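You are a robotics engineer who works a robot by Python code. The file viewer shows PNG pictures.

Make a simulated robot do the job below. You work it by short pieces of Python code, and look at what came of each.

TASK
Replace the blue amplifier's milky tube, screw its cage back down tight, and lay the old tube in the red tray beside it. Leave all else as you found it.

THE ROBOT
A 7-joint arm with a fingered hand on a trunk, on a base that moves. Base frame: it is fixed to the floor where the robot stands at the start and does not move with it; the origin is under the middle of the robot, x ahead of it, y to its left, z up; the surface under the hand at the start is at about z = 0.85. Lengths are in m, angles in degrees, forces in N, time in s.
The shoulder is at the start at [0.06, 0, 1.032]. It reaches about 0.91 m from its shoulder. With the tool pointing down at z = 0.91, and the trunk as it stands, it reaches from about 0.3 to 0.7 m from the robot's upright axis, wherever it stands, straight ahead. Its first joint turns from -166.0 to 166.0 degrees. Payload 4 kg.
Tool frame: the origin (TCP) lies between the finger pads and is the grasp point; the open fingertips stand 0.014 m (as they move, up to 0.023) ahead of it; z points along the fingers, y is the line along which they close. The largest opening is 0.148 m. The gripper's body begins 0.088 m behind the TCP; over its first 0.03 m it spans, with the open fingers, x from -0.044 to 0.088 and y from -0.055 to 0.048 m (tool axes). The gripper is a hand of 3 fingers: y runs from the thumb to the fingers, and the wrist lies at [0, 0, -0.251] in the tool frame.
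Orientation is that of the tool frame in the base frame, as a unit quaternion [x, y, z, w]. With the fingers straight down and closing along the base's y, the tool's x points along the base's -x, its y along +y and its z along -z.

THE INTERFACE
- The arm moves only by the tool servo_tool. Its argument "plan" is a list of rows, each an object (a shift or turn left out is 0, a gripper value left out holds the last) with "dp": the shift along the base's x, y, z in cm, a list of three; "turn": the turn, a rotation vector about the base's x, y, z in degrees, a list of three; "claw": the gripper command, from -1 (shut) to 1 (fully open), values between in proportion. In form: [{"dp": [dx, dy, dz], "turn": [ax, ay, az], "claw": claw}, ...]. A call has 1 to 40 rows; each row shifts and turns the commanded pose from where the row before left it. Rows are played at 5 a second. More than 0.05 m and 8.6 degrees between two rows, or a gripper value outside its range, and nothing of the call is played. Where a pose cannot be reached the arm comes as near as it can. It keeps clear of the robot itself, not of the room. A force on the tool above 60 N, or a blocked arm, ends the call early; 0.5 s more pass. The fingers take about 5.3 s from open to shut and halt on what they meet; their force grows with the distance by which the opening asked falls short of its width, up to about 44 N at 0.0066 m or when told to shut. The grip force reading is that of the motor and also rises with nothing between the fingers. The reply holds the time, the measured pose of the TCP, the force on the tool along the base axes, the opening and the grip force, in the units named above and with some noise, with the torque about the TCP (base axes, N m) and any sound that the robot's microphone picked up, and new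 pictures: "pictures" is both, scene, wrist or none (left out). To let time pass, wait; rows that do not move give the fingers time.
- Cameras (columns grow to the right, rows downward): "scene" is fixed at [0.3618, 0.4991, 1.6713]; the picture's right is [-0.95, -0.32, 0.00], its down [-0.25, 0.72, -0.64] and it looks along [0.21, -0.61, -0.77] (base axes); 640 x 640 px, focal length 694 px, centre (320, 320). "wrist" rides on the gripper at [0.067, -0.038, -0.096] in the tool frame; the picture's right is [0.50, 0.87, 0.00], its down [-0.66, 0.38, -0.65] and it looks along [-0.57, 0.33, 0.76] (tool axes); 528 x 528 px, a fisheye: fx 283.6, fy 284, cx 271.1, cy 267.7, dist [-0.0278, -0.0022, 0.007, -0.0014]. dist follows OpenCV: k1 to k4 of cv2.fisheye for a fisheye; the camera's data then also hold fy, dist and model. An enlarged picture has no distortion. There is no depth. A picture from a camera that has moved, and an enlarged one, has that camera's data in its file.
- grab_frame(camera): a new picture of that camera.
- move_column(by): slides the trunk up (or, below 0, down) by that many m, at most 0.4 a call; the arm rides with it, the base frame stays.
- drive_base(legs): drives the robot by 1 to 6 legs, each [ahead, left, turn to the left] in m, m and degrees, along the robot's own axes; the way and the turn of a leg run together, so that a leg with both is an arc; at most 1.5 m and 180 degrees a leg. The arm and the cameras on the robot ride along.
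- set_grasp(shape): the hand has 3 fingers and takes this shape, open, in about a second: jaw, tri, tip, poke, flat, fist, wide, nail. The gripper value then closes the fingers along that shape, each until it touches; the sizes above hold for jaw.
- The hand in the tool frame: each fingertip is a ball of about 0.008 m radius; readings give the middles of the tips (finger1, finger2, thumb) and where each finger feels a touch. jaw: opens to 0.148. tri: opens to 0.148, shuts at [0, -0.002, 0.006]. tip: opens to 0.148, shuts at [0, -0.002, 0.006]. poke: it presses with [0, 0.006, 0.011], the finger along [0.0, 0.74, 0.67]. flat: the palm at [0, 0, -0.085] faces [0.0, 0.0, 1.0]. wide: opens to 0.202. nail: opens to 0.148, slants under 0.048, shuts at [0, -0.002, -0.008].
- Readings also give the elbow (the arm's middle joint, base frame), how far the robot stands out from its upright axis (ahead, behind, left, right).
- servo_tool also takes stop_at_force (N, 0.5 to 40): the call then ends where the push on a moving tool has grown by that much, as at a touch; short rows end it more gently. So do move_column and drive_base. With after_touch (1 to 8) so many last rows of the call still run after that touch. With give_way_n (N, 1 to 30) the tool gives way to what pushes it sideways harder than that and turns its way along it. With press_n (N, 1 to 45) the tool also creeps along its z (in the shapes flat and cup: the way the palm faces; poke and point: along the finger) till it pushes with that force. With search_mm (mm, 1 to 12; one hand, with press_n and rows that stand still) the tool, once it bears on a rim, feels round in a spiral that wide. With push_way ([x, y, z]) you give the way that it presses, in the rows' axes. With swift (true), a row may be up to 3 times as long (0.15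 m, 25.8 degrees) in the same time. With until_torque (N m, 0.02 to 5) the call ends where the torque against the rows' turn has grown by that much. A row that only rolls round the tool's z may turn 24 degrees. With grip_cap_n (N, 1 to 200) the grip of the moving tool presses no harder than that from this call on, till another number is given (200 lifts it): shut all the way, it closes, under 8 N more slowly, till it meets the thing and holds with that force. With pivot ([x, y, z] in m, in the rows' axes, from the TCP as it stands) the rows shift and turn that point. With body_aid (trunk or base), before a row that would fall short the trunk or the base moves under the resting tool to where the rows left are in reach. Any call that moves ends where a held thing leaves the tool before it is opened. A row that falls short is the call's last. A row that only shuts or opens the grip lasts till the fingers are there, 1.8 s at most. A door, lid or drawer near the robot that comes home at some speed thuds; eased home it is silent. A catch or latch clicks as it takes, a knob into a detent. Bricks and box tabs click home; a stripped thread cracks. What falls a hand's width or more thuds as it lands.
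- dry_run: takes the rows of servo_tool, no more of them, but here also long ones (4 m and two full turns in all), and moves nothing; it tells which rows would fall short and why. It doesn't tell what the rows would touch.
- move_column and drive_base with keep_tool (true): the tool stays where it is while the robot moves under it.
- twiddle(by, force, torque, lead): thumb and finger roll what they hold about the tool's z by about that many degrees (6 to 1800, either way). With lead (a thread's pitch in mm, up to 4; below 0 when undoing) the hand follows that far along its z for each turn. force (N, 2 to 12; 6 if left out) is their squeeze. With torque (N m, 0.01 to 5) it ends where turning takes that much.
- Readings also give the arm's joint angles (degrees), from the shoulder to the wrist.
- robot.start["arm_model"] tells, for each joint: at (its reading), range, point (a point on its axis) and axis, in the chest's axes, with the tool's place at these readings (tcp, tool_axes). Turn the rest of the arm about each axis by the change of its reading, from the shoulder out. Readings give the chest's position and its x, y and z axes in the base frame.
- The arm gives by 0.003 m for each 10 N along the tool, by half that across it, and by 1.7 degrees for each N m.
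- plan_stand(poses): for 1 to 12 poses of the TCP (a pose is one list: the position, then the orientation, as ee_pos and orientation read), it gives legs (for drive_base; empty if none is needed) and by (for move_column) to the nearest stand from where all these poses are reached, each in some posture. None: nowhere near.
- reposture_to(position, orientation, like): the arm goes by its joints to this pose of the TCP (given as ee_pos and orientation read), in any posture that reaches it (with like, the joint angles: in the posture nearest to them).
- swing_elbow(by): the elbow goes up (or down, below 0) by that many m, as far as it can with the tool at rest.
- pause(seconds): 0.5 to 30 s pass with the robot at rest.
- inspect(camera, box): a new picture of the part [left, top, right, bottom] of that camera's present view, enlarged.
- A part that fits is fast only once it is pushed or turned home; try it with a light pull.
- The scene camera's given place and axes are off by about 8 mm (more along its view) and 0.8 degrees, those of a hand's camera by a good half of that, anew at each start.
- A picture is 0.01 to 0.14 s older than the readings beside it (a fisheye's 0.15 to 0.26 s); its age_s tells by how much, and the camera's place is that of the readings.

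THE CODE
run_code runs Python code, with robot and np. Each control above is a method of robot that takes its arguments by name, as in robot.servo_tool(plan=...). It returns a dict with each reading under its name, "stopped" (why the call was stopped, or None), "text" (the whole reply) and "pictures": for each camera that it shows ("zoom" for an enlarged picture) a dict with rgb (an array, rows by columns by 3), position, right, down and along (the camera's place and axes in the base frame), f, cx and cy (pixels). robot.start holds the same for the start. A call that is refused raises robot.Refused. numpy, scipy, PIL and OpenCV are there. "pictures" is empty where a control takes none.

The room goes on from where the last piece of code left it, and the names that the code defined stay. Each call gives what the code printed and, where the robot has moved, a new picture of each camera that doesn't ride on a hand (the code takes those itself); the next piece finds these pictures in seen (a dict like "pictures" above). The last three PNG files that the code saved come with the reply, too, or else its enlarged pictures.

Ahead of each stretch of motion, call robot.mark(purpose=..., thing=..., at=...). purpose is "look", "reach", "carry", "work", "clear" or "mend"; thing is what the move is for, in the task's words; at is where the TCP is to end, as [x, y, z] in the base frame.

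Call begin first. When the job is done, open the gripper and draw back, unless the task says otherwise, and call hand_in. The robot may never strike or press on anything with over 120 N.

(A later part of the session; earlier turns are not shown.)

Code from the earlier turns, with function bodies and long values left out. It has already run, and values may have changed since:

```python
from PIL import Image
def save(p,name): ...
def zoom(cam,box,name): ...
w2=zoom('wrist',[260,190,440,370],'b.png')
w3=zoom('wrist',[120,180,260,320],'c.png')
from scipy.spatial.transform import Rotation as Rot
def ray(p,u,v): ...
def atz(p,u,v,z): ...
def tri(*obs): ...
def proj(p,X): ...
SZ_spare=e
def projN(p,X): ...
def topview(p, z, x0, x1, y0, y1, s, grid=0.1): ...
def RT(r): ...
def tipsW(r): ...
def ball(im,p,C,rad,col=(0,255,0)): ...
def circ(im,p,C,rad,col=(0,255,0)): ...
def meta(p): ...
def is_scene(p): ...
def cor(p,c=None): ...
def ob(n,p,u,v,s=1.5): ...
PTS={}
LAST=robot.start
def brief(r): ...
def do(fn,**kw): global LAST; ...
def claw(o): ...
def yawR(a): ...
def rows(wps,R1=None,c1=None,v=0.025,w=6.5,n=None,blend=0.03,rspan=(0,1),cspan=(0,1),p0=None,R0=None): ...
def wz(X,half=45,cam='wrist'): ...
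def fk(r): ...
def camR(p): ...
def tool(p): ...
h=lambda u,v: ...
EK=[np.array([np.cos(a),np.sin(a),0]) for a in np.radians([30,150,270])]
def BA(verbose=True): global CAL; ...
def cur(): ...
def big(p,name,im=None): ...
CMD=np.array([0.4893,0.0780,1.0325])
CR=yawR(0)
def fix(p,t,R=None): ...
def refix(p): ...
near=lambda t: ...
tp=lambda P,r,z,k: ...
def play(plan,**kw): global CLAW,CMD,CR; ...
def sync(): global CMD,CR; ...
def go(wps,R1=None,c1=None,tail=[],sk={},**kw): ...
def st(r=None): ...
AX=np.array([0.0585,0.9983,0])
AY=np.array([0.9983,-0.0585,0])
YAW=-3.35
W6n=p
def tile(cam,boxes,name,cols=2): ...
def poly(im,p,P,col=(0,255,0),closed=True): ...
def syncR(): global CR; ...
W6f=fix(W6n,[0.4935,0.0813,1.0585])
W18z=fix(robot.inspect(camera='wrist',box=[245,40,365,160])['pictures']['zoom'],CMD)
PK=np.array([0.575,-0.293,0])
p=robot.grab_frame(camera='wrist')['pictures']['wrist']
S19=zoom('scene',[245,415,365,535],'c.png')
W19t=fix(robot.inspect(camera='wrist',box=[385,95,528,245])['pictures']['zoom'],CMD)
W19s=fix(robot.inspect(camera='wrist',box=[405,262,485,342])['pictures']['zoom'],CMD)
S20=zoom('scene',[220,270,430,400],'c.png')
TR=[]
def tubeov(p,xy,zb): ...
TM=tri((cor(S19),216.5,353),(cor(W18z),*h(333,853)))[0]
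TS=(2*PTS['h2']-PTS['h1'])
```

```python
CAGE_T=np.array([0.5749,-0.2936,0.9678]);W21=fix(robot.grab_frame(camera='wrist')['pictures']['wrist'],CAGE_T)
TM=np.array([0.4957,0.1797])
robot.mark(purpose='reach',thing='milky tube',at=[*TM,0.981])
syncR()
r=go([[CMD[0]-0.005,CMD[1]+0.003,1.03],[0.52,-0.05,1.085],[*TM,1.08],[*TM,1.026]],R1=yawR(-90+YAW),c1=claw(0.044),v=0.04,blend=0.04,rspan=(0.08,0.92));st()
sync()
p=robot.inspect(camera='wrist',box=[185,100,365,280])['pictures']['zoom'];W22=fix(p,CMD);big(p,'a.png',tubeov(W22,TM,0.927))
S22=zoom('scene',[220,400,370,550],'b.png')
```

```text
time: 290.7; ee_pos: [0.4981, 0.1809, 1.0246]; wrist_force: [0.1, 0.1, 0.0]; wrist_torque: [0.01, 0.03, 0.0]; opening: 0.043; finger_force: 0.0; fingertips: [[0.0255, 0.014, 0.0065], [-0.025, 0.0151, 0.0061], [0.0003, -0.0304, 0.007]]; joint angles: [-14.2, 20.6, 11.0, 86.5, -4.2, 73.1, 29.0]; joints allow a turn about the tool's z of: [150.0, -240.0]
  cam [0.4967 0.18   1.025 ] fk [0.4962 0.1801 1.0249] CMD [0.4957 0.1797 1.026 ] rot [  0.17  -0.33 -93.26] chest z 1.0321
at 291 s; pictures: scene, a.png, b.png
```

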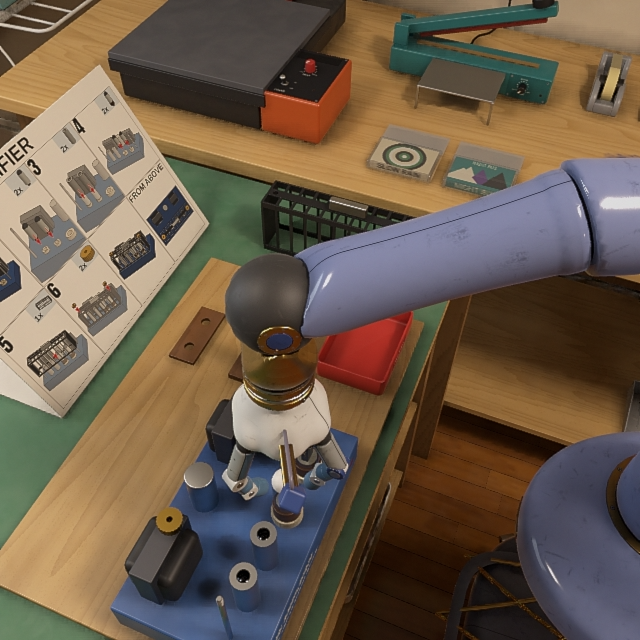

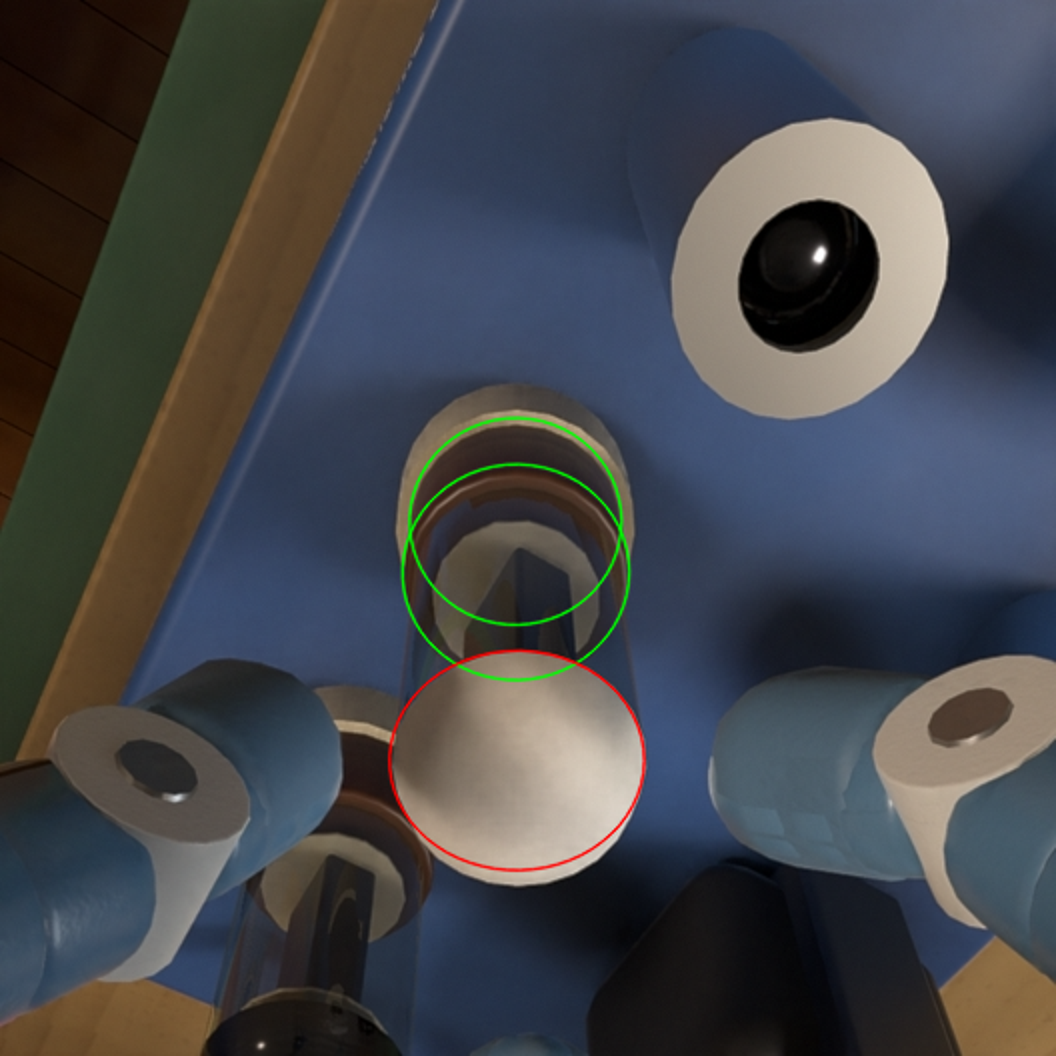

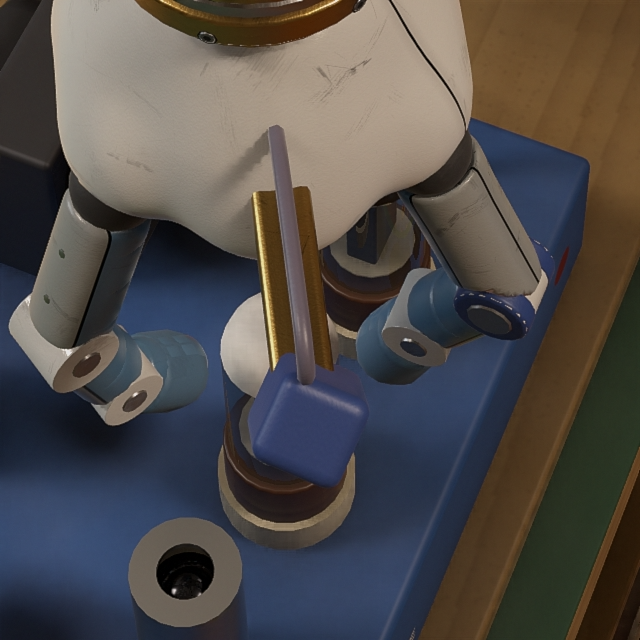

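```python
syncR()
r=go([[*TM,0.980]],R1=yawR(-90+YAW),c1=claw(0.040),v=0.01,sk=dict(stop_at_force=3));st()
if not r['stopped']:
    r=play([{'claw':-1},{},{}],grip_cap_n=8);st();R23=LAST
    a=robot.inspect(camera='wrist',box=[185,150,365,330])['pictures']['zoom'];W23=fix(a,CMD)
    robot.mark(purpose='work',thing='pull the milky tube from its socket',at=[*TM,0.995])
    r=play([{'dp':[0,0,0.1]}]*6+[{},{}]);st()
    b=robot.inspect(camera='wrist',box=[185,150,365,330])['pictures']['zoom']
    Image.fromarray(np.hstack([a['rgb'],b['rgb']])).resize((1584,792),Image.BICUBIC).save('a.png')
```

```text
time: 293.1; ee_pos: [0.4952, 0.1795, 0.9796]; wrist_force: [-0.6, -0.3, -0.1]; wrist_torque: [-0.02, 0.04, -0.02]; opening: 0.0406; finger_force: 0.1; fingertips: [[0.0241, 0.0145, 0.006], [-0.0251, 0.0145, 0.0058], [-0.0001, -0.0278, 0.0059]]; joint angles: [-14.1, 22.5, 10.8, 91.8, -4.1, 66.4, 29.0]; joints allow a turn about the tool's z of: [150.0, -240.0]
  cam [0.4942 0.1805 0.9796] fk [0.4939 0.1801 0.9802] CMD [0.4957 0.1797 0.98  ] rot [ -0.16   0.5  -93.33] chest z 1.0321
time: 295.0; ee_pos: [0.4948, 0.1796, 0.9795]; wrist_force: [-1.0, 0.2, 0.8]; mean force: [-0.39, 0.34, 0.09]; wrist_torque: [0.04, 0.01, 0.0]; opening: 0.0228; finger_force: 7.2; fingertips: [[0.0183, 0.0112, 0.0065], [-0.0177, 0.011, 0.0051], [-0.0004, -0.0179, 0.0058]]; touch: [[0.0132, 0.0083, 0.0057], [-0.0128, 0.0077, 0.0052], [-0.0002, -0.012, 0.0066]]; joint angles: [-14.0, 22.5, 10.8, 91.9, -4.1, 66.4, 28.9]; joints allow a turn about the tool's z of: [150.0, -240.0]
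  cam [0.4938 0.1806 0.9795] fk [0.4935 0.1793 0.9797] CMD [0.4957 0.1797 0.98  ] rot [ -0.18   0.57 -93.33] chest z 1.0321
time: 296.8; ee_pos: [0.4939, 0.179, 0.9832]; wrist_force: [-1.6, 1.7, -10.0]; mean force: [-1.37, 1.05, -9.78]; wrist_torque: [0.0, 0.03, -0.03]; opening: 0.0233; finger_force: 8.2; fingertips: [[0.0186, 0.0099, 0.0064], [-0.0179, 0.0101, 0.0054], [-0.0004, -0.0179, 0.0058]]; touch: [[0.0138, 0.0081, 0.0062], [-0.0115, 0.0078, 0.004], [0.0004, -0.0129, 0.0065]]; joint angles: [-14.0, 22.3, 10.8, 91.5, -4.1, 66.9, 28.9]; joints allow a turn about the tool's z of: [150.0, -240.0]
  cam [0.495  0.1809 0.9835] fk [0.4943 0.1794 0.9833] CMD [0.4957 0.1797 0.986 ] rot [ -0.22   0.43 -93.32] chest z 1.0321
at 297 s; pictures: scene, a.png
```

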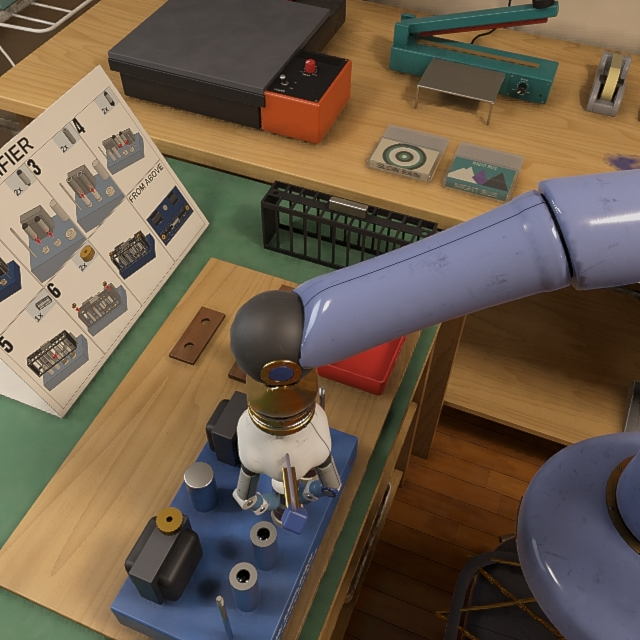

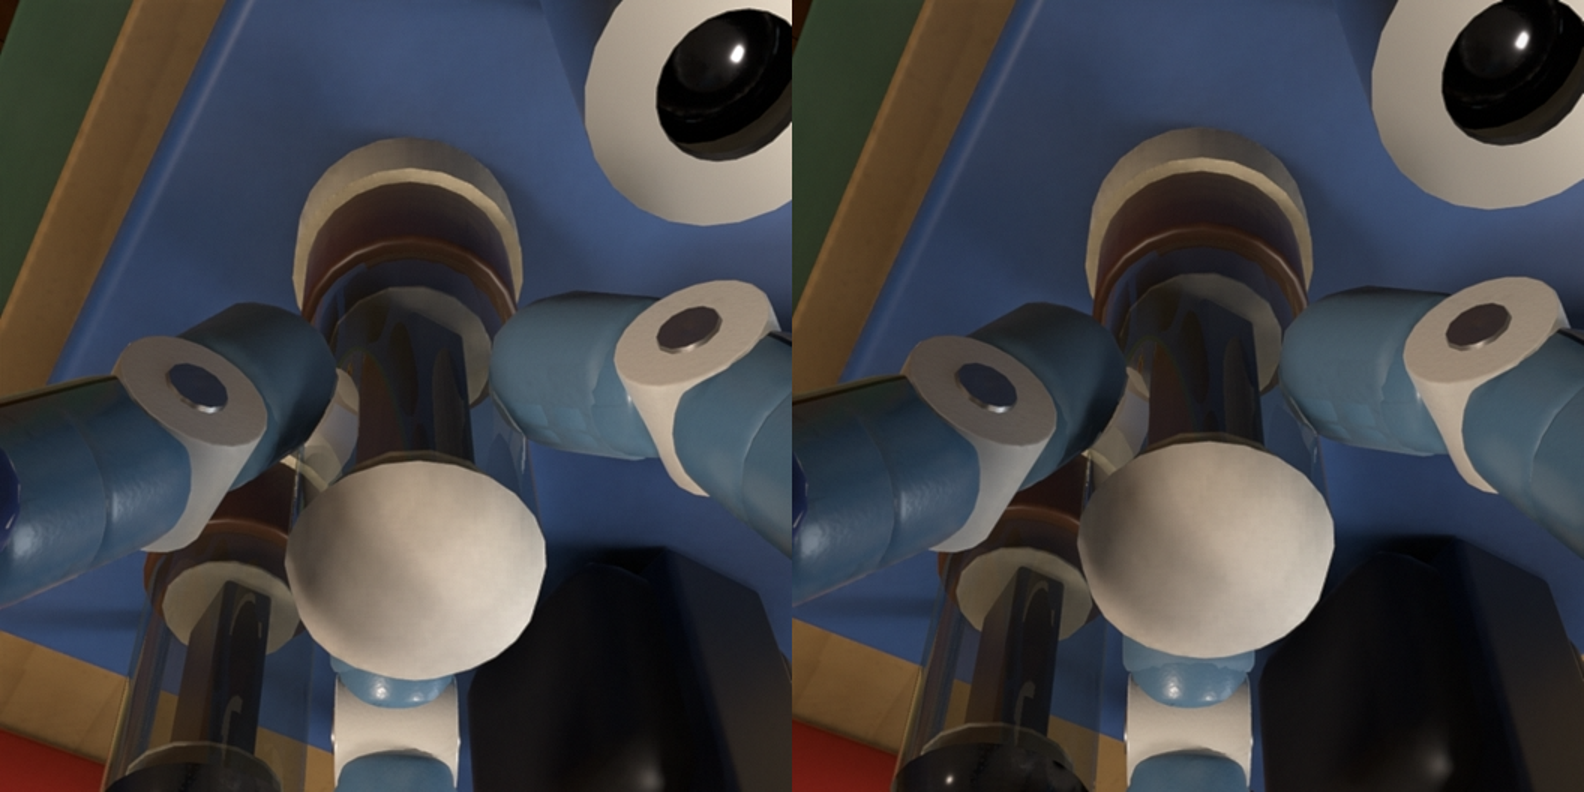

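```python
r=play([{},{}]+[{'dp':[0.02,0,0.1]}]*4+[{},{}],grip_cap_n=15);st()
b=robot.inspect(camera='wrist',box=[185,150,365,330])['pictures']['zoom'];big(b,'a.png')
```

```text
time: 298.7; ee_pos: [0.4967, 0.1786, 0.9898]; wrist_force: [-0.4, 0.7, -0.2]; mean force: [-0.36, -0.06, -0.55]; wrist_torque: [0.0, 0.0, 0.01]; opening: 0.0223; finger_force: 14.9; fingertips: [[0.0179, 0.0101, 0.0062], [-0.0169, 0.0093, 0.0044], [-0.0004, -0.0173, 0.0058]]; touch: [[0.0143, 0.0085, 0.0061], [-0.0118, 0.0072, 0.0058], [0.0, -0.0119, 0.0059]]; joint angles: [-13.9, 22.0, 10.8, 90.7, -4.0, 67.9, 28.7]; joints allow a turn about the tool's z of: [150.0, -240.0]; heard: pop
  cam [0.4955 0.1797 0.9902] fk [0.495  0.1786 0.9903] CMD [0.4965 0.1797 0.99  ] rot [ -0.18   0.44 -93.28] chest z 1.0321
at 299 s; pictures: scene, a.png
```

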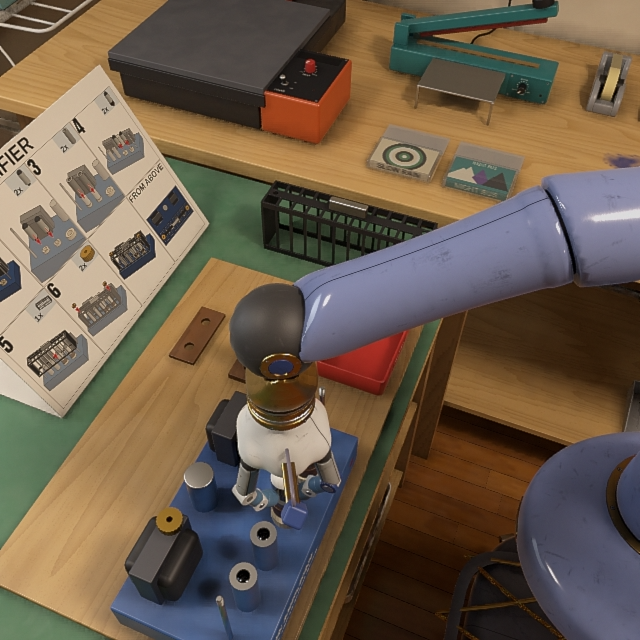

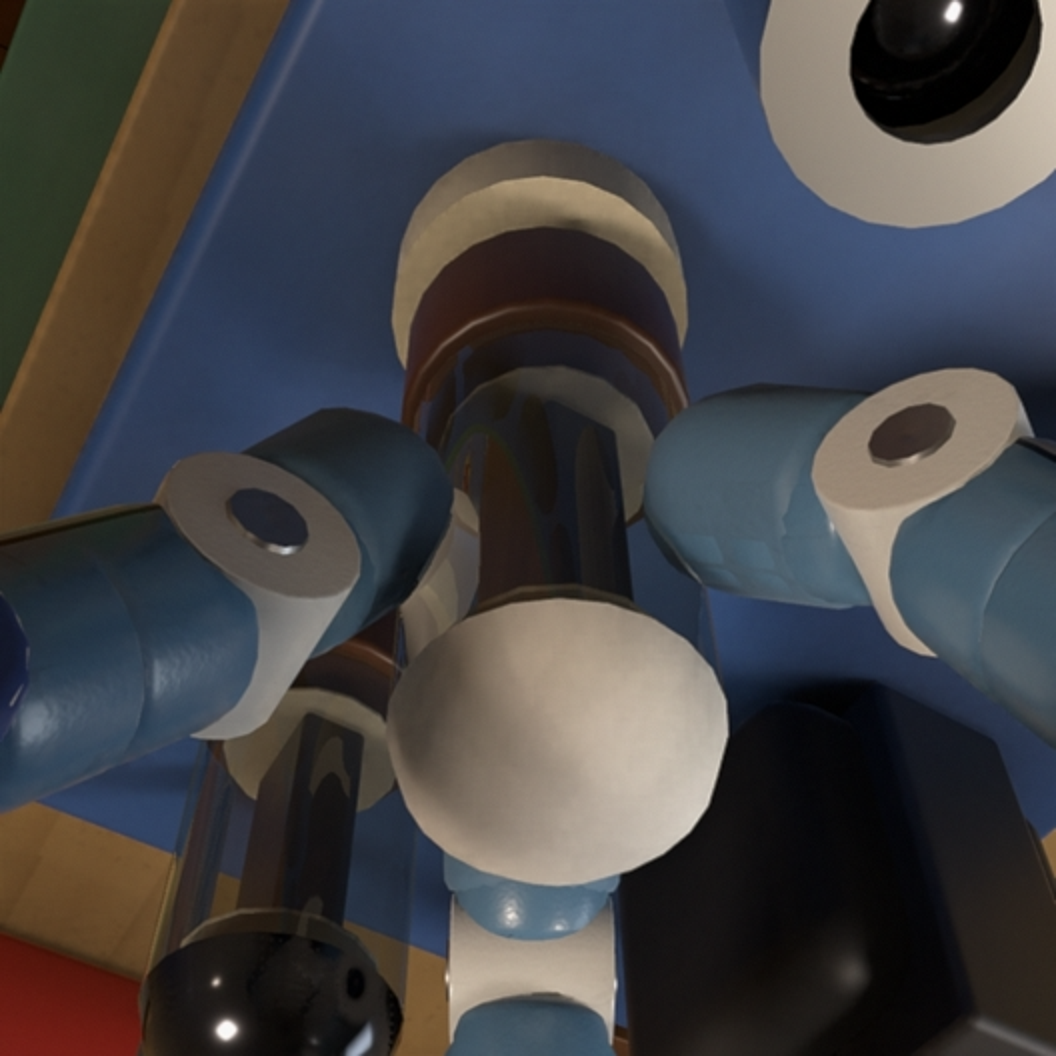

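```python
TRC=np.mean(TR,0);print(TRC);FLOOR=0.865;RIM=0.897
def hand_spheres(rt):
    S=[]
    for e in EK:
        ch=[(rt+0.002,0.006,0.009),(rt+0.017,-0.0105,0.012),(0.041+0.52*rt,-0.044,0.014),(0.035,-0.088,0.013)]
        for a,b in zip(ch[:-1],ch[1:]):
            for t in np.linspace(0,1,7):
                r_,z,s=np.array(a)*(1-t)+np.array(b)*t
                S.append([*(r_*e+[0,0,z]),s if t in(0,1) else 0.0105])
    S+=[[0,0,-0.118,0.048],[0,0,-0.15,0.038],[0,0,-0.18,0.036],[0,0,-0.21,0.036],[0,0,-0.251,0.045],[0.076,-0.044,-0.108,0.022]]
    return np.array(S)
rim=np.array([TRC*[1,1,0]+a*AY+b*AX+[0,0,z] for z in np.linspace(FLOOR,RIM,6) for a,b in [(s*0.0475,t) for s in(-1,1) for t in np.linspace(-.066,.066,50)]+[(t,s*0.066) for s in(-1,1) for t in np.linspace(-.0475,.0475,40)]])
cagep=np.array([[0.576,-0.30,0.952]+a*AY+b*AX for a in np.linspace(-.137,.137,60) for b in(-.029,0,.029)]+[[0.576,-0.30,0.968]+a*AY for a in np.linspace(-.03,.03,10)])
def laypose(psi,al,base,ta=None):
    # base: xy of the tube's bottom centre; ta: tube's slope
    ta=al if ta is None else ta
    ps=np.radians(psi);ax=np.array([np.sin(ps),-np.cos(ps),0])
    R=Rot.from_rotvec(ax*np.radians(90-al))*yawR(psi-150)
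    d=R.apply([0,0,1]);dt=np.array([np.cos(ps)*np.cos(np.radians(ta)),np.sin(ps)*np.cos(np.radians(ta)),-np.sin(np.radians(ta))])
    B=np.array([*base,FLOOR+0.016*np.cos(np.radians(ta))]);return B-0.048*dt-0.006*d,R
def clear(t,R,rt,pts):
    S=hand_spheres(rt);C=t+R.apply(S[:,:3]);return (np.linalg.norm(C[:,None]-pts[None],axis=2)-S[:,3:]).min()
for psi in (86.65,75,60):
  for al,ta in((35,35),(40,40),(45,45),(45,30),(50,25),(55,25)):
    dd=np.array([np.cos(np.radians(psi)),np.sin(np.radians(psi))]);t,R=laypose(psi,al,TRC[:2]+0.042*dd,ta)
    print(psi,al,ta,t,R.apply([0,0,1]),'rim %.4f %.4f cage %.4f'%(clear(t,R,0.019,rim),clear(t,R,0.028,rim),clear(t,R,0.028,cagep)))
```

```text
[ 0.4884 -0.1158  0.8948]
86.65 35 35 [ 0.4883 -0.118   0.9091] [ 0.0479  0.8178 -0.5736] rim 0.0028 -0.0034 cage 0.0086
86.65 40 40 [ 0.4884 -0.1152  0.912 ] [ 0.0448  0.7647 -0.6428] rim 0.0062 -0.0023 cage 0.0219
86.65 45 45 [ 0.4886 -0.112   0.9145] [ 0.0413  0.7059 -0.7071] rim 0.0084 0.0004 cage 0.0359
86.65 45 30 [ 0.4882 -0.1196  0.9071] [ 0.0413  0.7059 -0.7071] rim 0.0050 -0.0032 cage 0.0254
86.65 50 25 [ 0.4881 -0.1212  0.9044] [ 0.0376  0.6417 -0.766 ] rim 0.0048 -0.0034 cage 0.0328
86.65 55 25 [ 0.4881 -0.1207  0.9047] [ 0.0335  0.5726 -0.8192] rim 0.0054 -0.0028 cage 0.0436
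75 35 35 [ 0.4878 -0.118   0.9091] [ 0.212   0.7912 -0.5736] rim -0.0004 -0.0075 cage 0.0104
75 40 40 [ 0.4886 -0.1152  0.912 ] [ 0.1983  0.7399 -0.6428] rim 0.0033 -0.0052 cage 0.0235
75 45 45 [ 0.4894 -0.1121  0.9145] [ 0.183   0.683  -0.7071] rim 0.0063 -0.0015 cage 0.0372
75 45 30 [ 0.4874 -0.1195  0.9071] [ 0.183   0.683  -0.7071] rim 0.0010 -0.0077 cage 0.0270
75 50 25 [ 0.487  -0.121   0.9044] [ 0.1664  0.6209 -0.766 ] rim 0.0004 -0.0084 cage 0.0342
75 55 25 [ 0.4871 -0.1206  0.9047] [ 0.1485  0.554  -0.8192] rim 0.0013 -0.0071 cage 0.0448
60 35 35 [ 0.4873 -0.1177  0.9091] [ 0.4096  0.7094 -0.5736] rim -0.0026 -0.0099 cage 0.0184
60 40 40 [ 0.4887 -0.1153  0.912 ] [ 0.383   0.6634 -0.6428] rim 0.0017 -0.0066 cage 0.0302
60 45 45 [ 0.4903 -0.1125  0.9145] [ 0.3536  0.6124 -0.7071] rim 0.0053 -0.0021 cage 0.0430
60 45 30 [ 0.4865 -0.1191  0.9071] [ 0.3536  0.6124 -0.7071] rim -0.0019 -0.0103 cage 0.0335
60 50 25 [ 0.4857 -0.1204  0.9044] [ 0.3214  0.5567 -0.766 ] rim -0.0031 -0.0107 cage 0.0403
60 55 25 [ 0.4859 -0.1201  0.9047] [ 0.2868  0.4967 -0.8192] rim -0.0019 -0.0085 cage 0.0502
at 299 s; pictures: none, as the robot has not moved
```

```python
psi=86.65;BASE=TRC[:2]+0.042*AX[:2]
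tL,RL=laypose(psi,43,BASE)
syncR()
wps=[[CMD[0],CMD[1],1.09],[0.475,0.07,1.118],[tL[0],tL[1],1.03],[tL[0],tL[1],tL[2]+0.018]]
kw=dict(R1=RL,v=0.022,blend=0.04,rspan=(0.22,0.88))
plan=rows(wps,p0=CMD,R0=CR,**kw);print(len(plan));d=robot.dry_run(plan=plan);print(d['text'])
if 'every row is in reach' in d['text']:
    robot.mark(purpose='carry',thing='old milky tube, to the red tray',at=list(tL))
    r=play([{},{}]+plan,grip_cap_n=7);st();sync()
    p=robot.inspect(camera='wrist',box=[125,80,425,380])['pictures']['zoom'];big(p,'a.png');W24=fix(p,CMD)
    S24=zoom('scene',[290,230,460,400],'b.png');S24s=zoom('scene',[245,415,365,535],'c.png')
```

```text
31
every row is in reach
fingertips at the last pose, as now bent (base frame): [[0.489, -0.094, 0.942], [0.505, -0.117, 0.921], [0.473, -0.113, 0.921]]
time: 305.6; ee_pos: [0.4867, -0.1135, 0.9322]; wrist_force: [-0.3, 0.1, -0.1]; wrist_torque: [-0.03, -0.01, -0.02]; opening: 0.0238; finger_force: 6.9; fingertips: [[0.0176, 0.0115, 0.006], [-0.0177, 0.0105, 0.0048], [-0.0004, -0.0173, 0.0058]]; touch: [[0.0129, 0.0092, 0.0062], [-0.0132, 0.0079, 0.0057], [-0.0006, -0.012, 0.0068]]; joint angles: [35.0, 37.5, -0.7, 90.9, 39.0, 83.0, -78.4]; joints allow a turn about the tool's z of: [270.0, -170.0]
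  cam [ 0.4869 -0.114   0.9322] fk [ 0.487  -0.1138  0.9321] CMD [ 0.4886 -0.1133  0.9315] rot [ 43.47  23.06 -59.71] chest z 1.0321
at 306 s; pictures: scene, a.png, b.png, c.png
```

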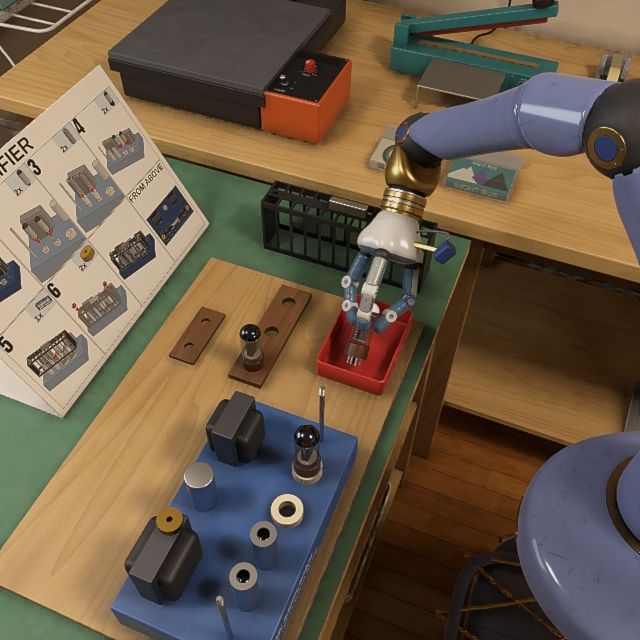

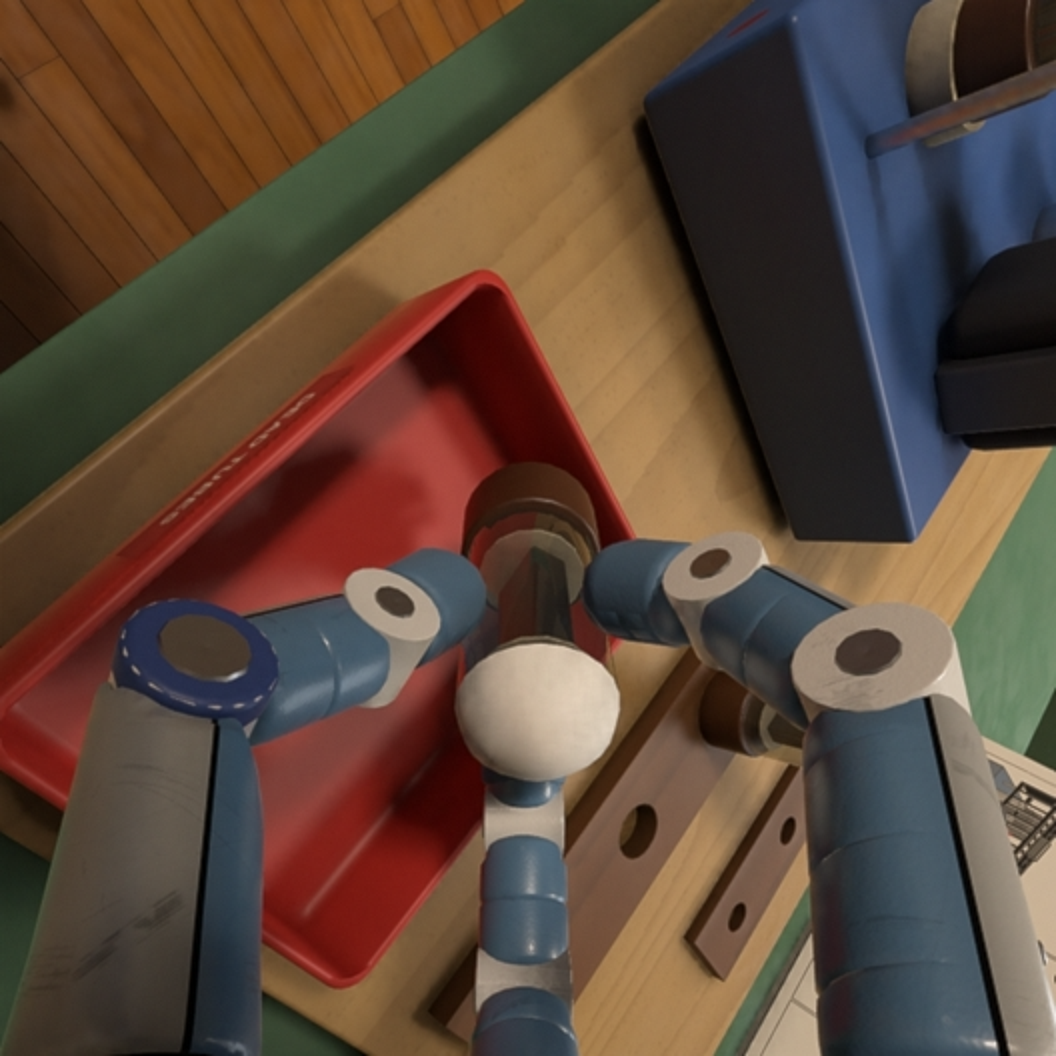

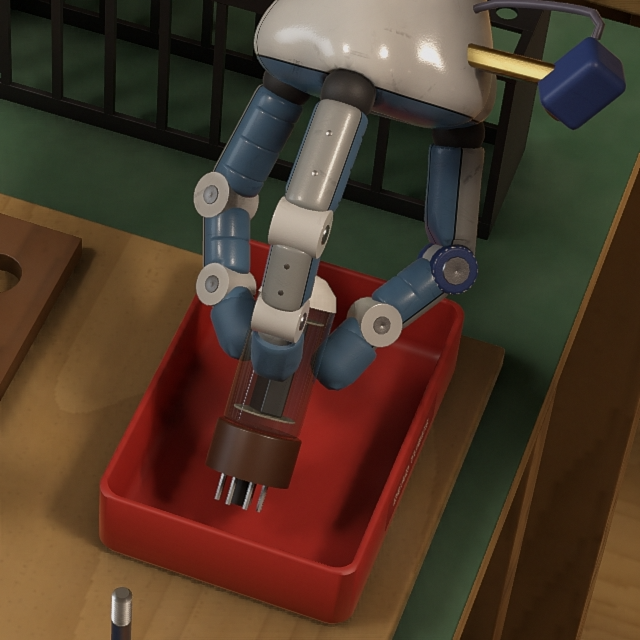

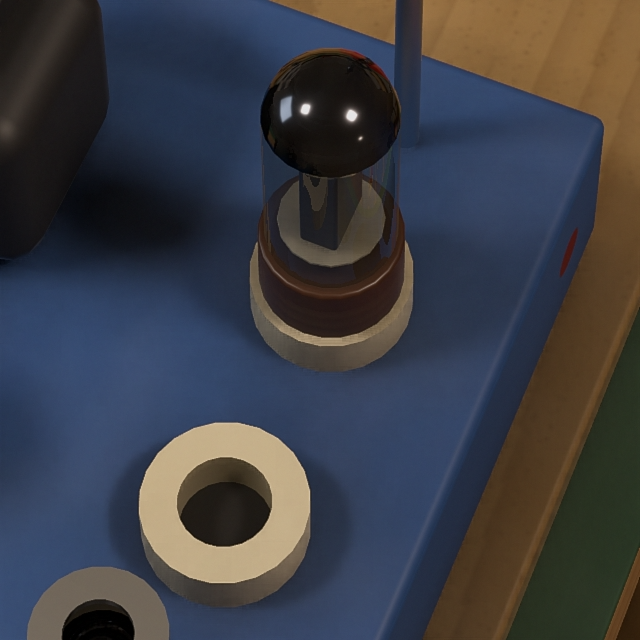

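```python
p=robot.grab_frame(camera='wrist')['pictures']['wrist'];big(p,'c.png')
r=play([{'dp':[0.04,0,-0.3]}]*4+[{'dp':[0,0,-0.12]}]*9,stop_at_force=1.8,grip_cap_n=4);st()
S25=zoom('scene',[290,230,460,400],'a.png')
r=play([{'dp':[0,-0.085,-0.11]}]*6,stop_at_force=3,grip_cap_n=2.5);st()
S26=zoom('scene',[290,230,460,400],'b.png')
p=robot.inspect(camera='wrist',box=[125,80,425,380])['pictures']['zoom']
Image.fromarray(np.hstack([S25['rgb'],S26['rgb']])).save('a.png');big(p,'b.png')
```

```text
time: 308.7; ee_pos: [0.4882, -0.1132, 0.9129]; wrist_force: [-0.3, -0.2, -0.3]; wrist_torque: [0.04, -0.02, 0.0]; opening: 0.0228; finger_force: 4.0; fingertips: [[0.0176, 0.0115, 0.006], [-0.0196, 0.0106, 0.0057], [0.001, -0.0179, 0.0058]]; touch: [[0.0134, 0.0079, 0.0058], [-0.0125, 0.0077, 0.0056], [-0.0002, -0.0124, 0.0059]]; joint angles: [35.1, 39.5, -0.4, 91.4, 39.2, 81.0, -79.8]; joints allow a turn about the tool's z of: [270.0, -170.0]; stopped in row 13: the force on the tool changed by as much as was asked; the commanded pose now lies on the row's line, as far along as the tool got
  cam [ 0.4883 -0.1128  0.913 ] fk [ 0.488  -0.1131  0.9122] CMD [ 0.4881 -0.1131  0.9126] rot [ 43.55  23.08 -59.73] chest z 1.0321
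time: 310.2; ee_pos: [0.4893, -0.1189, 0.9057]; wrist_force: [-1.0, 0.3, 3.0]; wrist_torque: [0.12, 0.02, 0.05]; opening: 0.0237; finger_force: 2.4; fingertips: [[0.0194, 0.0107, 0.0056], [-0.0196, 0.0106, 0.0057], [0.001, -0.0179, 0.0058]]; touch: [[0.0131, 0.0085, 0.0067], [-0.0142, 0.0081, 0.0049], [0.0001, -0.0118, 0.0062]]; joint angles: [35.5, 40.7, -0.5, 90.5, 39.1, 81.1, -80.4]; joints allow a turn about the tool's z of: [270.0, -170.0]
  cam [ 0.4894 -0.1183  0.9059] fk [ 0.4888 -0.1185  0.9061] CMD [ 0.4881 -0.1182  0.906 ] rot [ 43.68  23.23 -59.58] chest z 1.0321
at 310 s; pictures: scene, c.png, a.png, b.png
```

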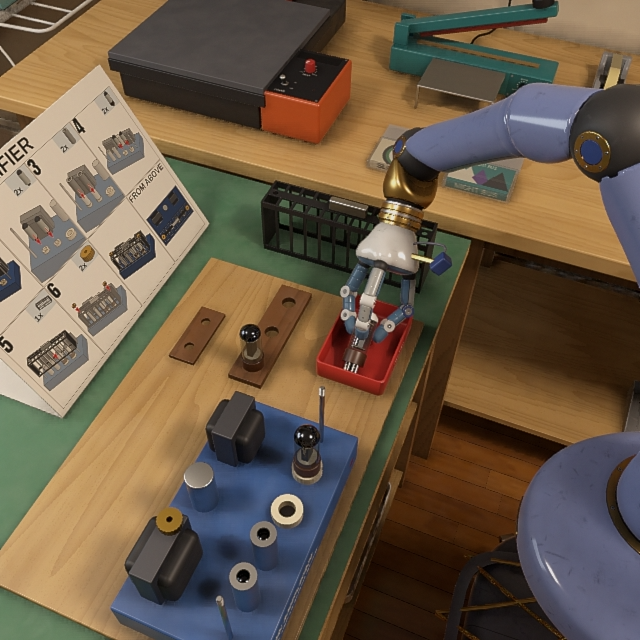

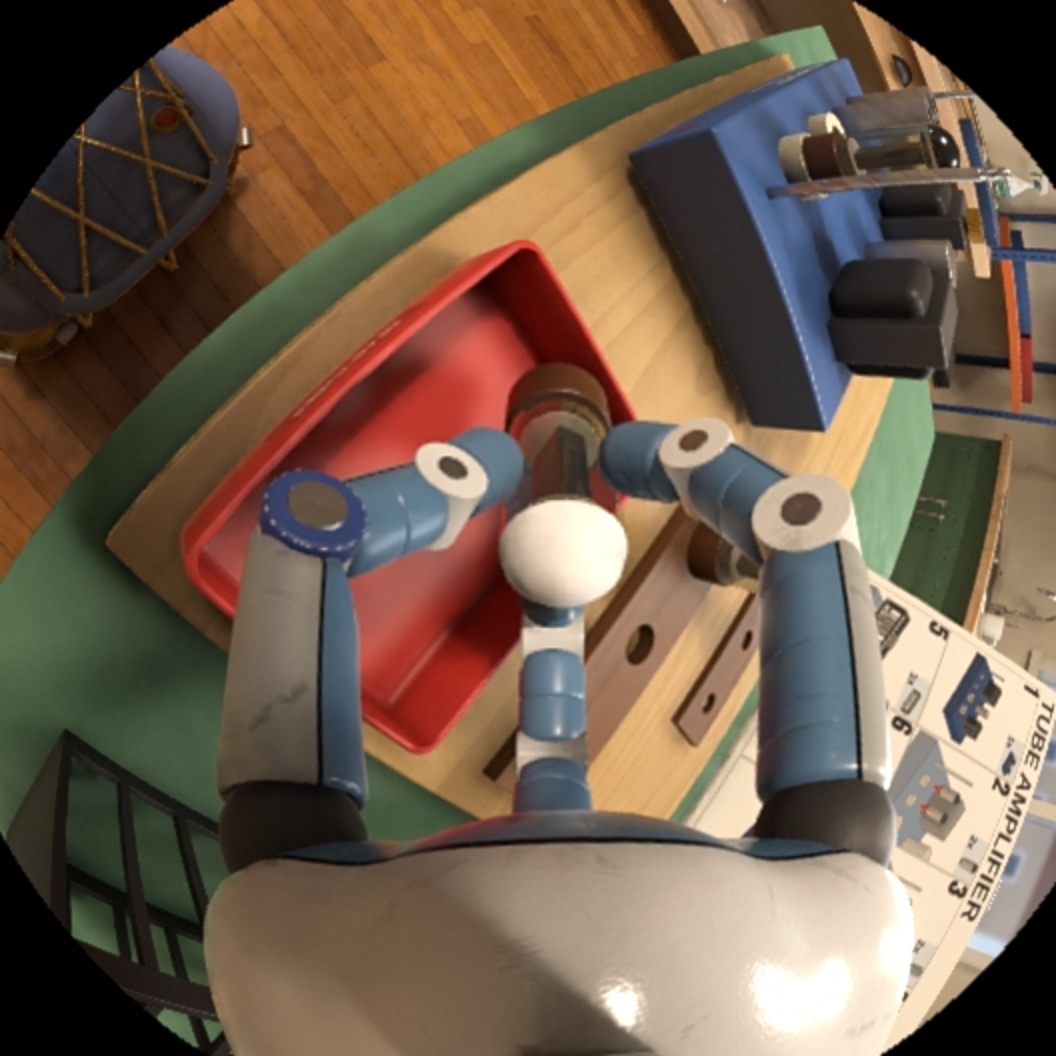

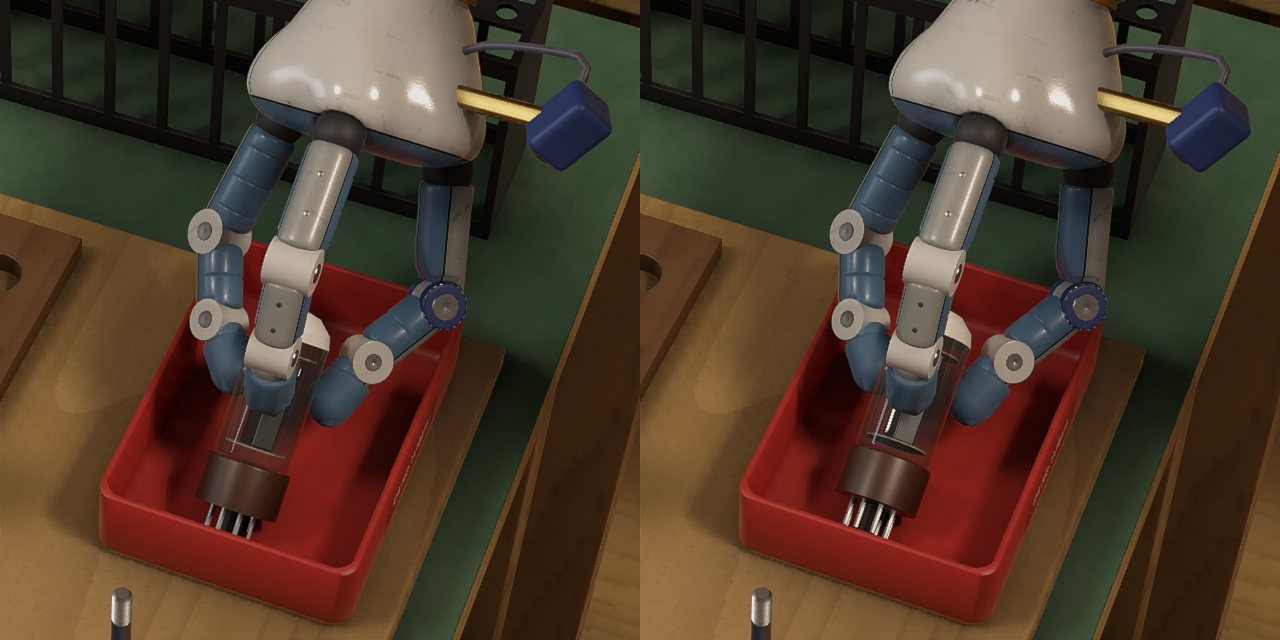

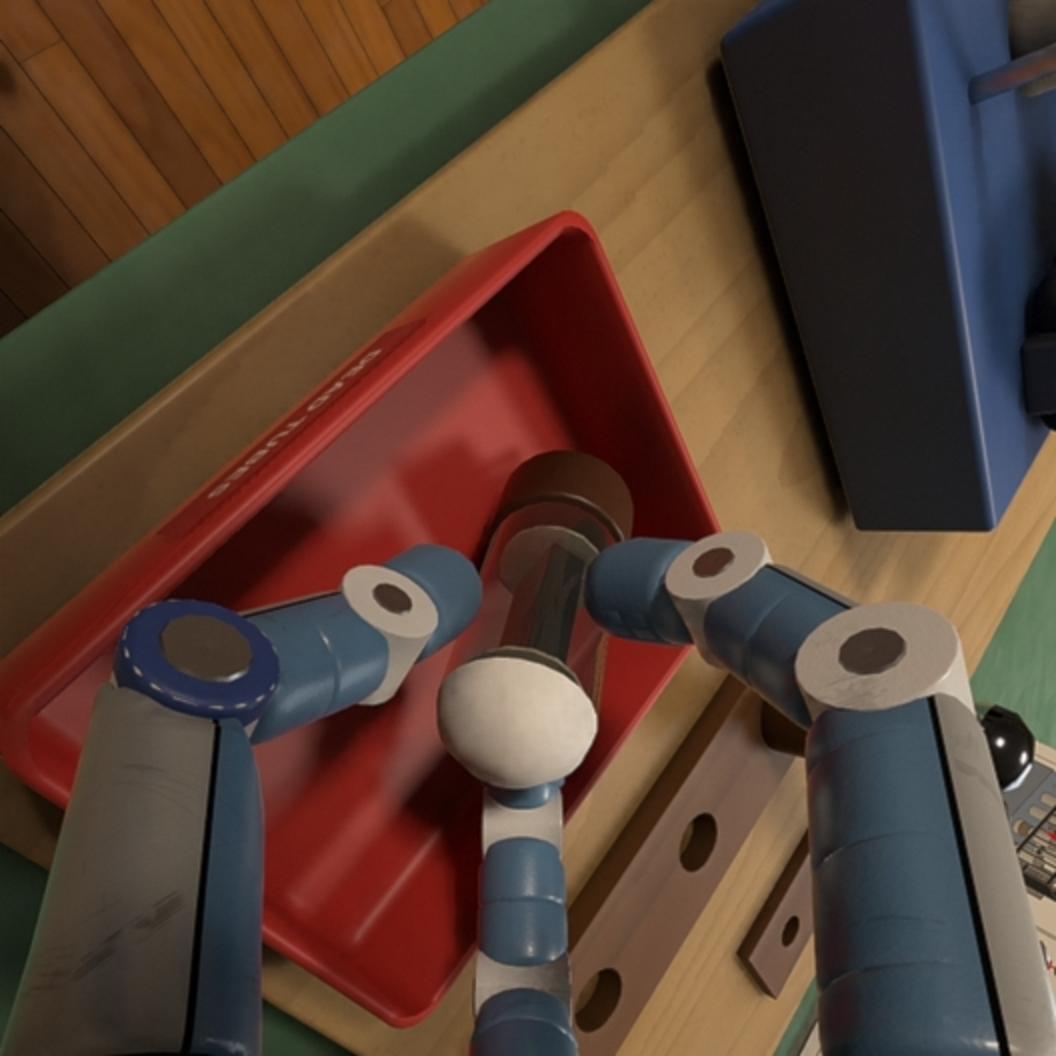

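```python
robot.mark(purpose='clear',thing='old milky tube',at=[0.49,-0.13,0.97])
r=play([{'claw':claw(0.029)},{'claw':claw(0.0325)},{'claw':claw(0.036)},{'claw':claw(0.0395)}]);st()
S26=zoom('scene',[290,230,460,400],'a.png')
p=robot.inspect(camera='wrist',box=[125,80,425,380])['pictures']['zoom'];big(p,'b.png')
print('socket',atz(cor(S24s),224.5,501,0.9295),atz(cor(S24s),224.5,501,0.928), np.linalg.norm(atz(cor(S24s),177,501,0.9295)-atz(cor(S24s),272,501,0.9295)))
```

```text
time: 312.1; ee_pos: [0.4889, -0.1187, 0.9051]; wrist_force: [-0.5, -1.3, 0.0]; mean force: [-0.35, -0.04, 0.57]; wrist_torque: [-0.02, -0.05, -0.02]; opening: 0.0419; finger_force: 0.0; fingertips: [[0.0242, 0.013, 0.0063], [-0.0289, 0.0162, 0.0064], [0.0001, -0.0284, 0.0059]]; touch: [-, [-0.0495, 0.0309, -0.0172], -]; joint angles: [35.4, 40.6, -0.5, 90.7, 39.0, 80.9, -80.4]; joints allow a turn about the tool's z of: [270.0, -170.0]
  cam [ 0.4911 -0.1171  0.9053] fk [ 0.4883 -0.1178  0.9055] CMD [ 0.4881 -0.1182  0.906 ] rot [ 43.52  23.02 -59.75] chest z 1.0321
socket [0.4958 0.1807 0.9295] [0.4961 0.1801 0.928 ] 0.019942839195118325
at 312 s; pictures: scene, a.png, b.png
```

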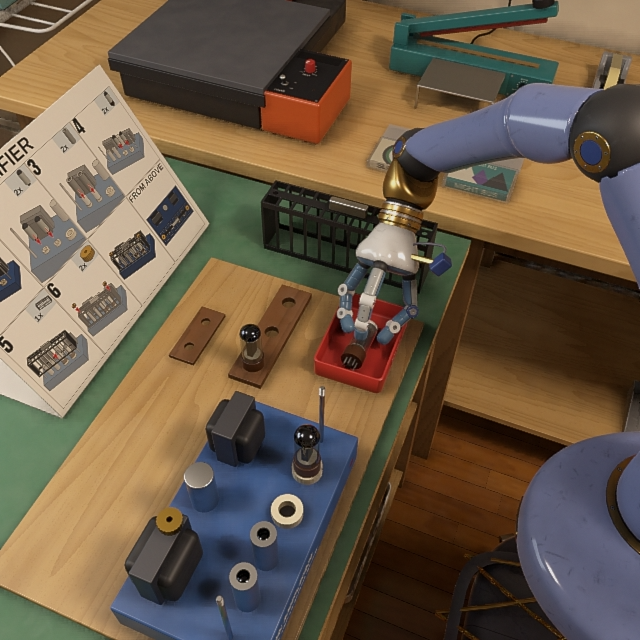

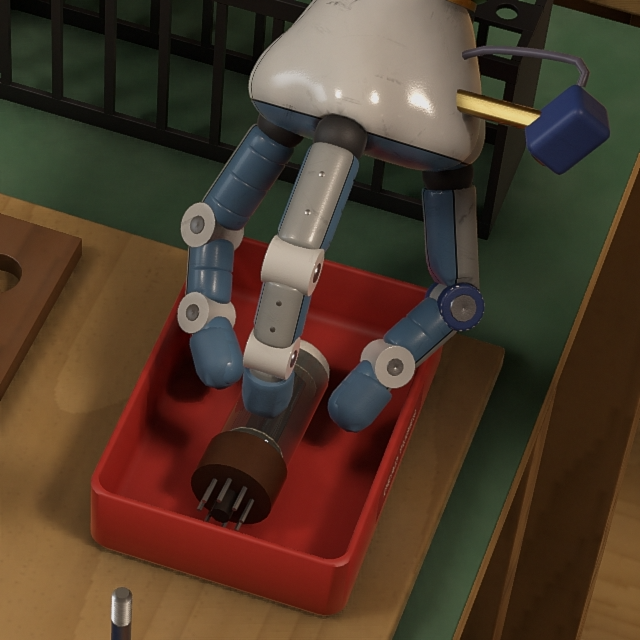

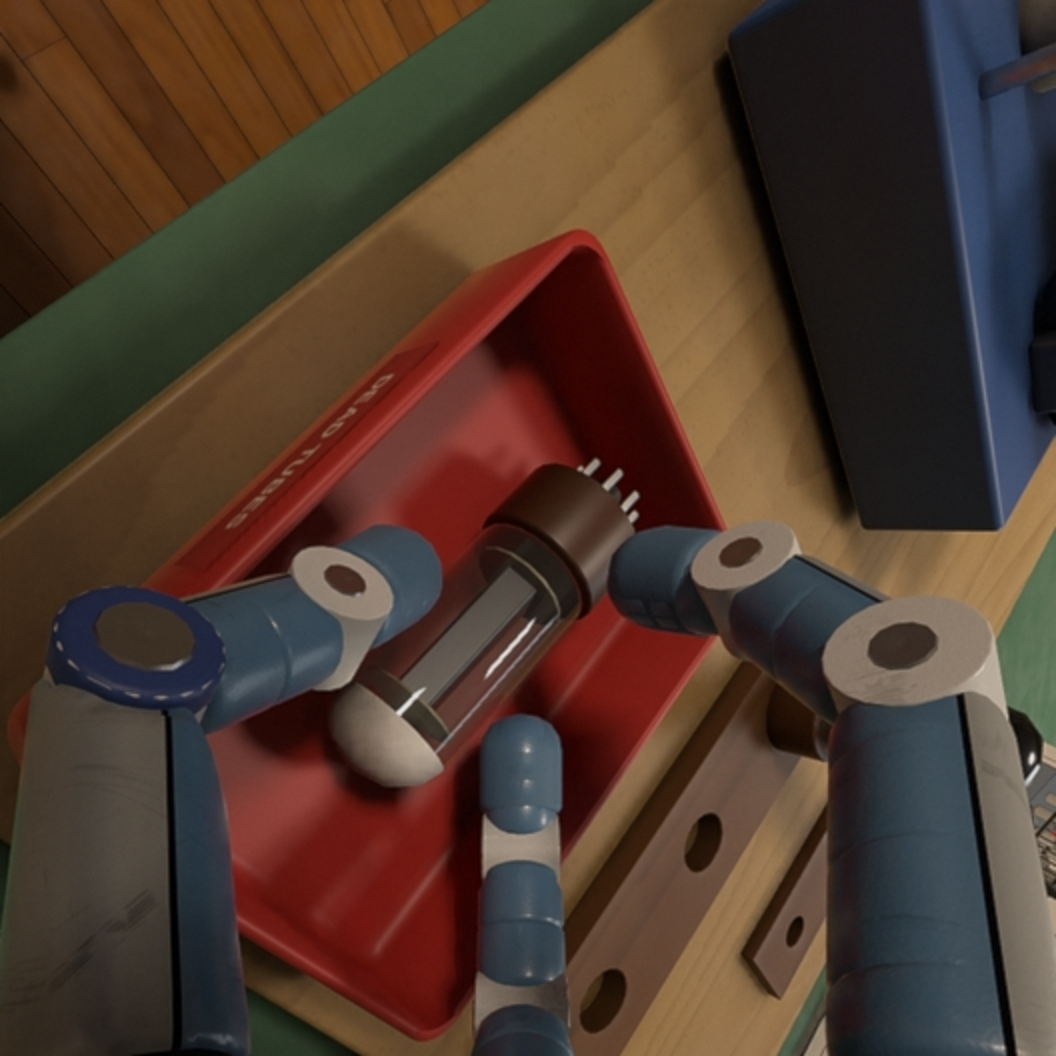

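```python
TS=np.array([0.6279,-0.0332]);YI=30+YAW
robot.mark(purpose='reach',thing='spare tube',at=[*TS,0.923])
syncR()
r=go([[CMD[0],CMD[1]-0.003,0.975],[*TS,1.01],[*TS,0.972]],R1=yawR(YI),c1=claw(0.043),v=0.03,w=8,blend=0.04,rspan=(0.14,0.95),cspan=(0.4,1));st()
sync()
p=robot.inspect(camera='wrist',box=[185,100,365,280])['pictures']['zoom'];W27=fix(p,CMD);big(p,'a.png',tubeov(W27,TS,0.872))
S27=zoom('scene',[190,250,420,400],'b.png')
```

```text
time: 316.6; ee_pos: [0.6269, -0.0346, 0.9717]; wrist_force: [0.3, 0.9, 0.6]; wrist_torque: [-0.01, 0.01, -0.03]; opening: 0.0422; finger_force: 0.1; fingertips: [[0.0253, 0.0135, 0.0056], [-0.0261, 0.0147, 0.0058], [-0.0007, -0.0291, 0.0063]]; joint angles: [7.9, 40.7, 8.3, 63.2, -5.8, 76.6, -116.8]; joints allow a turn about the tool's z of: [320.0, -60.0]
  cam [ 0.6285 -0.0338  0.9709] fk [ 0.6274 -0.0348  0.9717] CMD [ 0.6279 -0.0332  0.972 ] rot [-0.25  0.24 26.61] chest z 1.0321
at 317 s; pictures: scene, a.png, b.png
```

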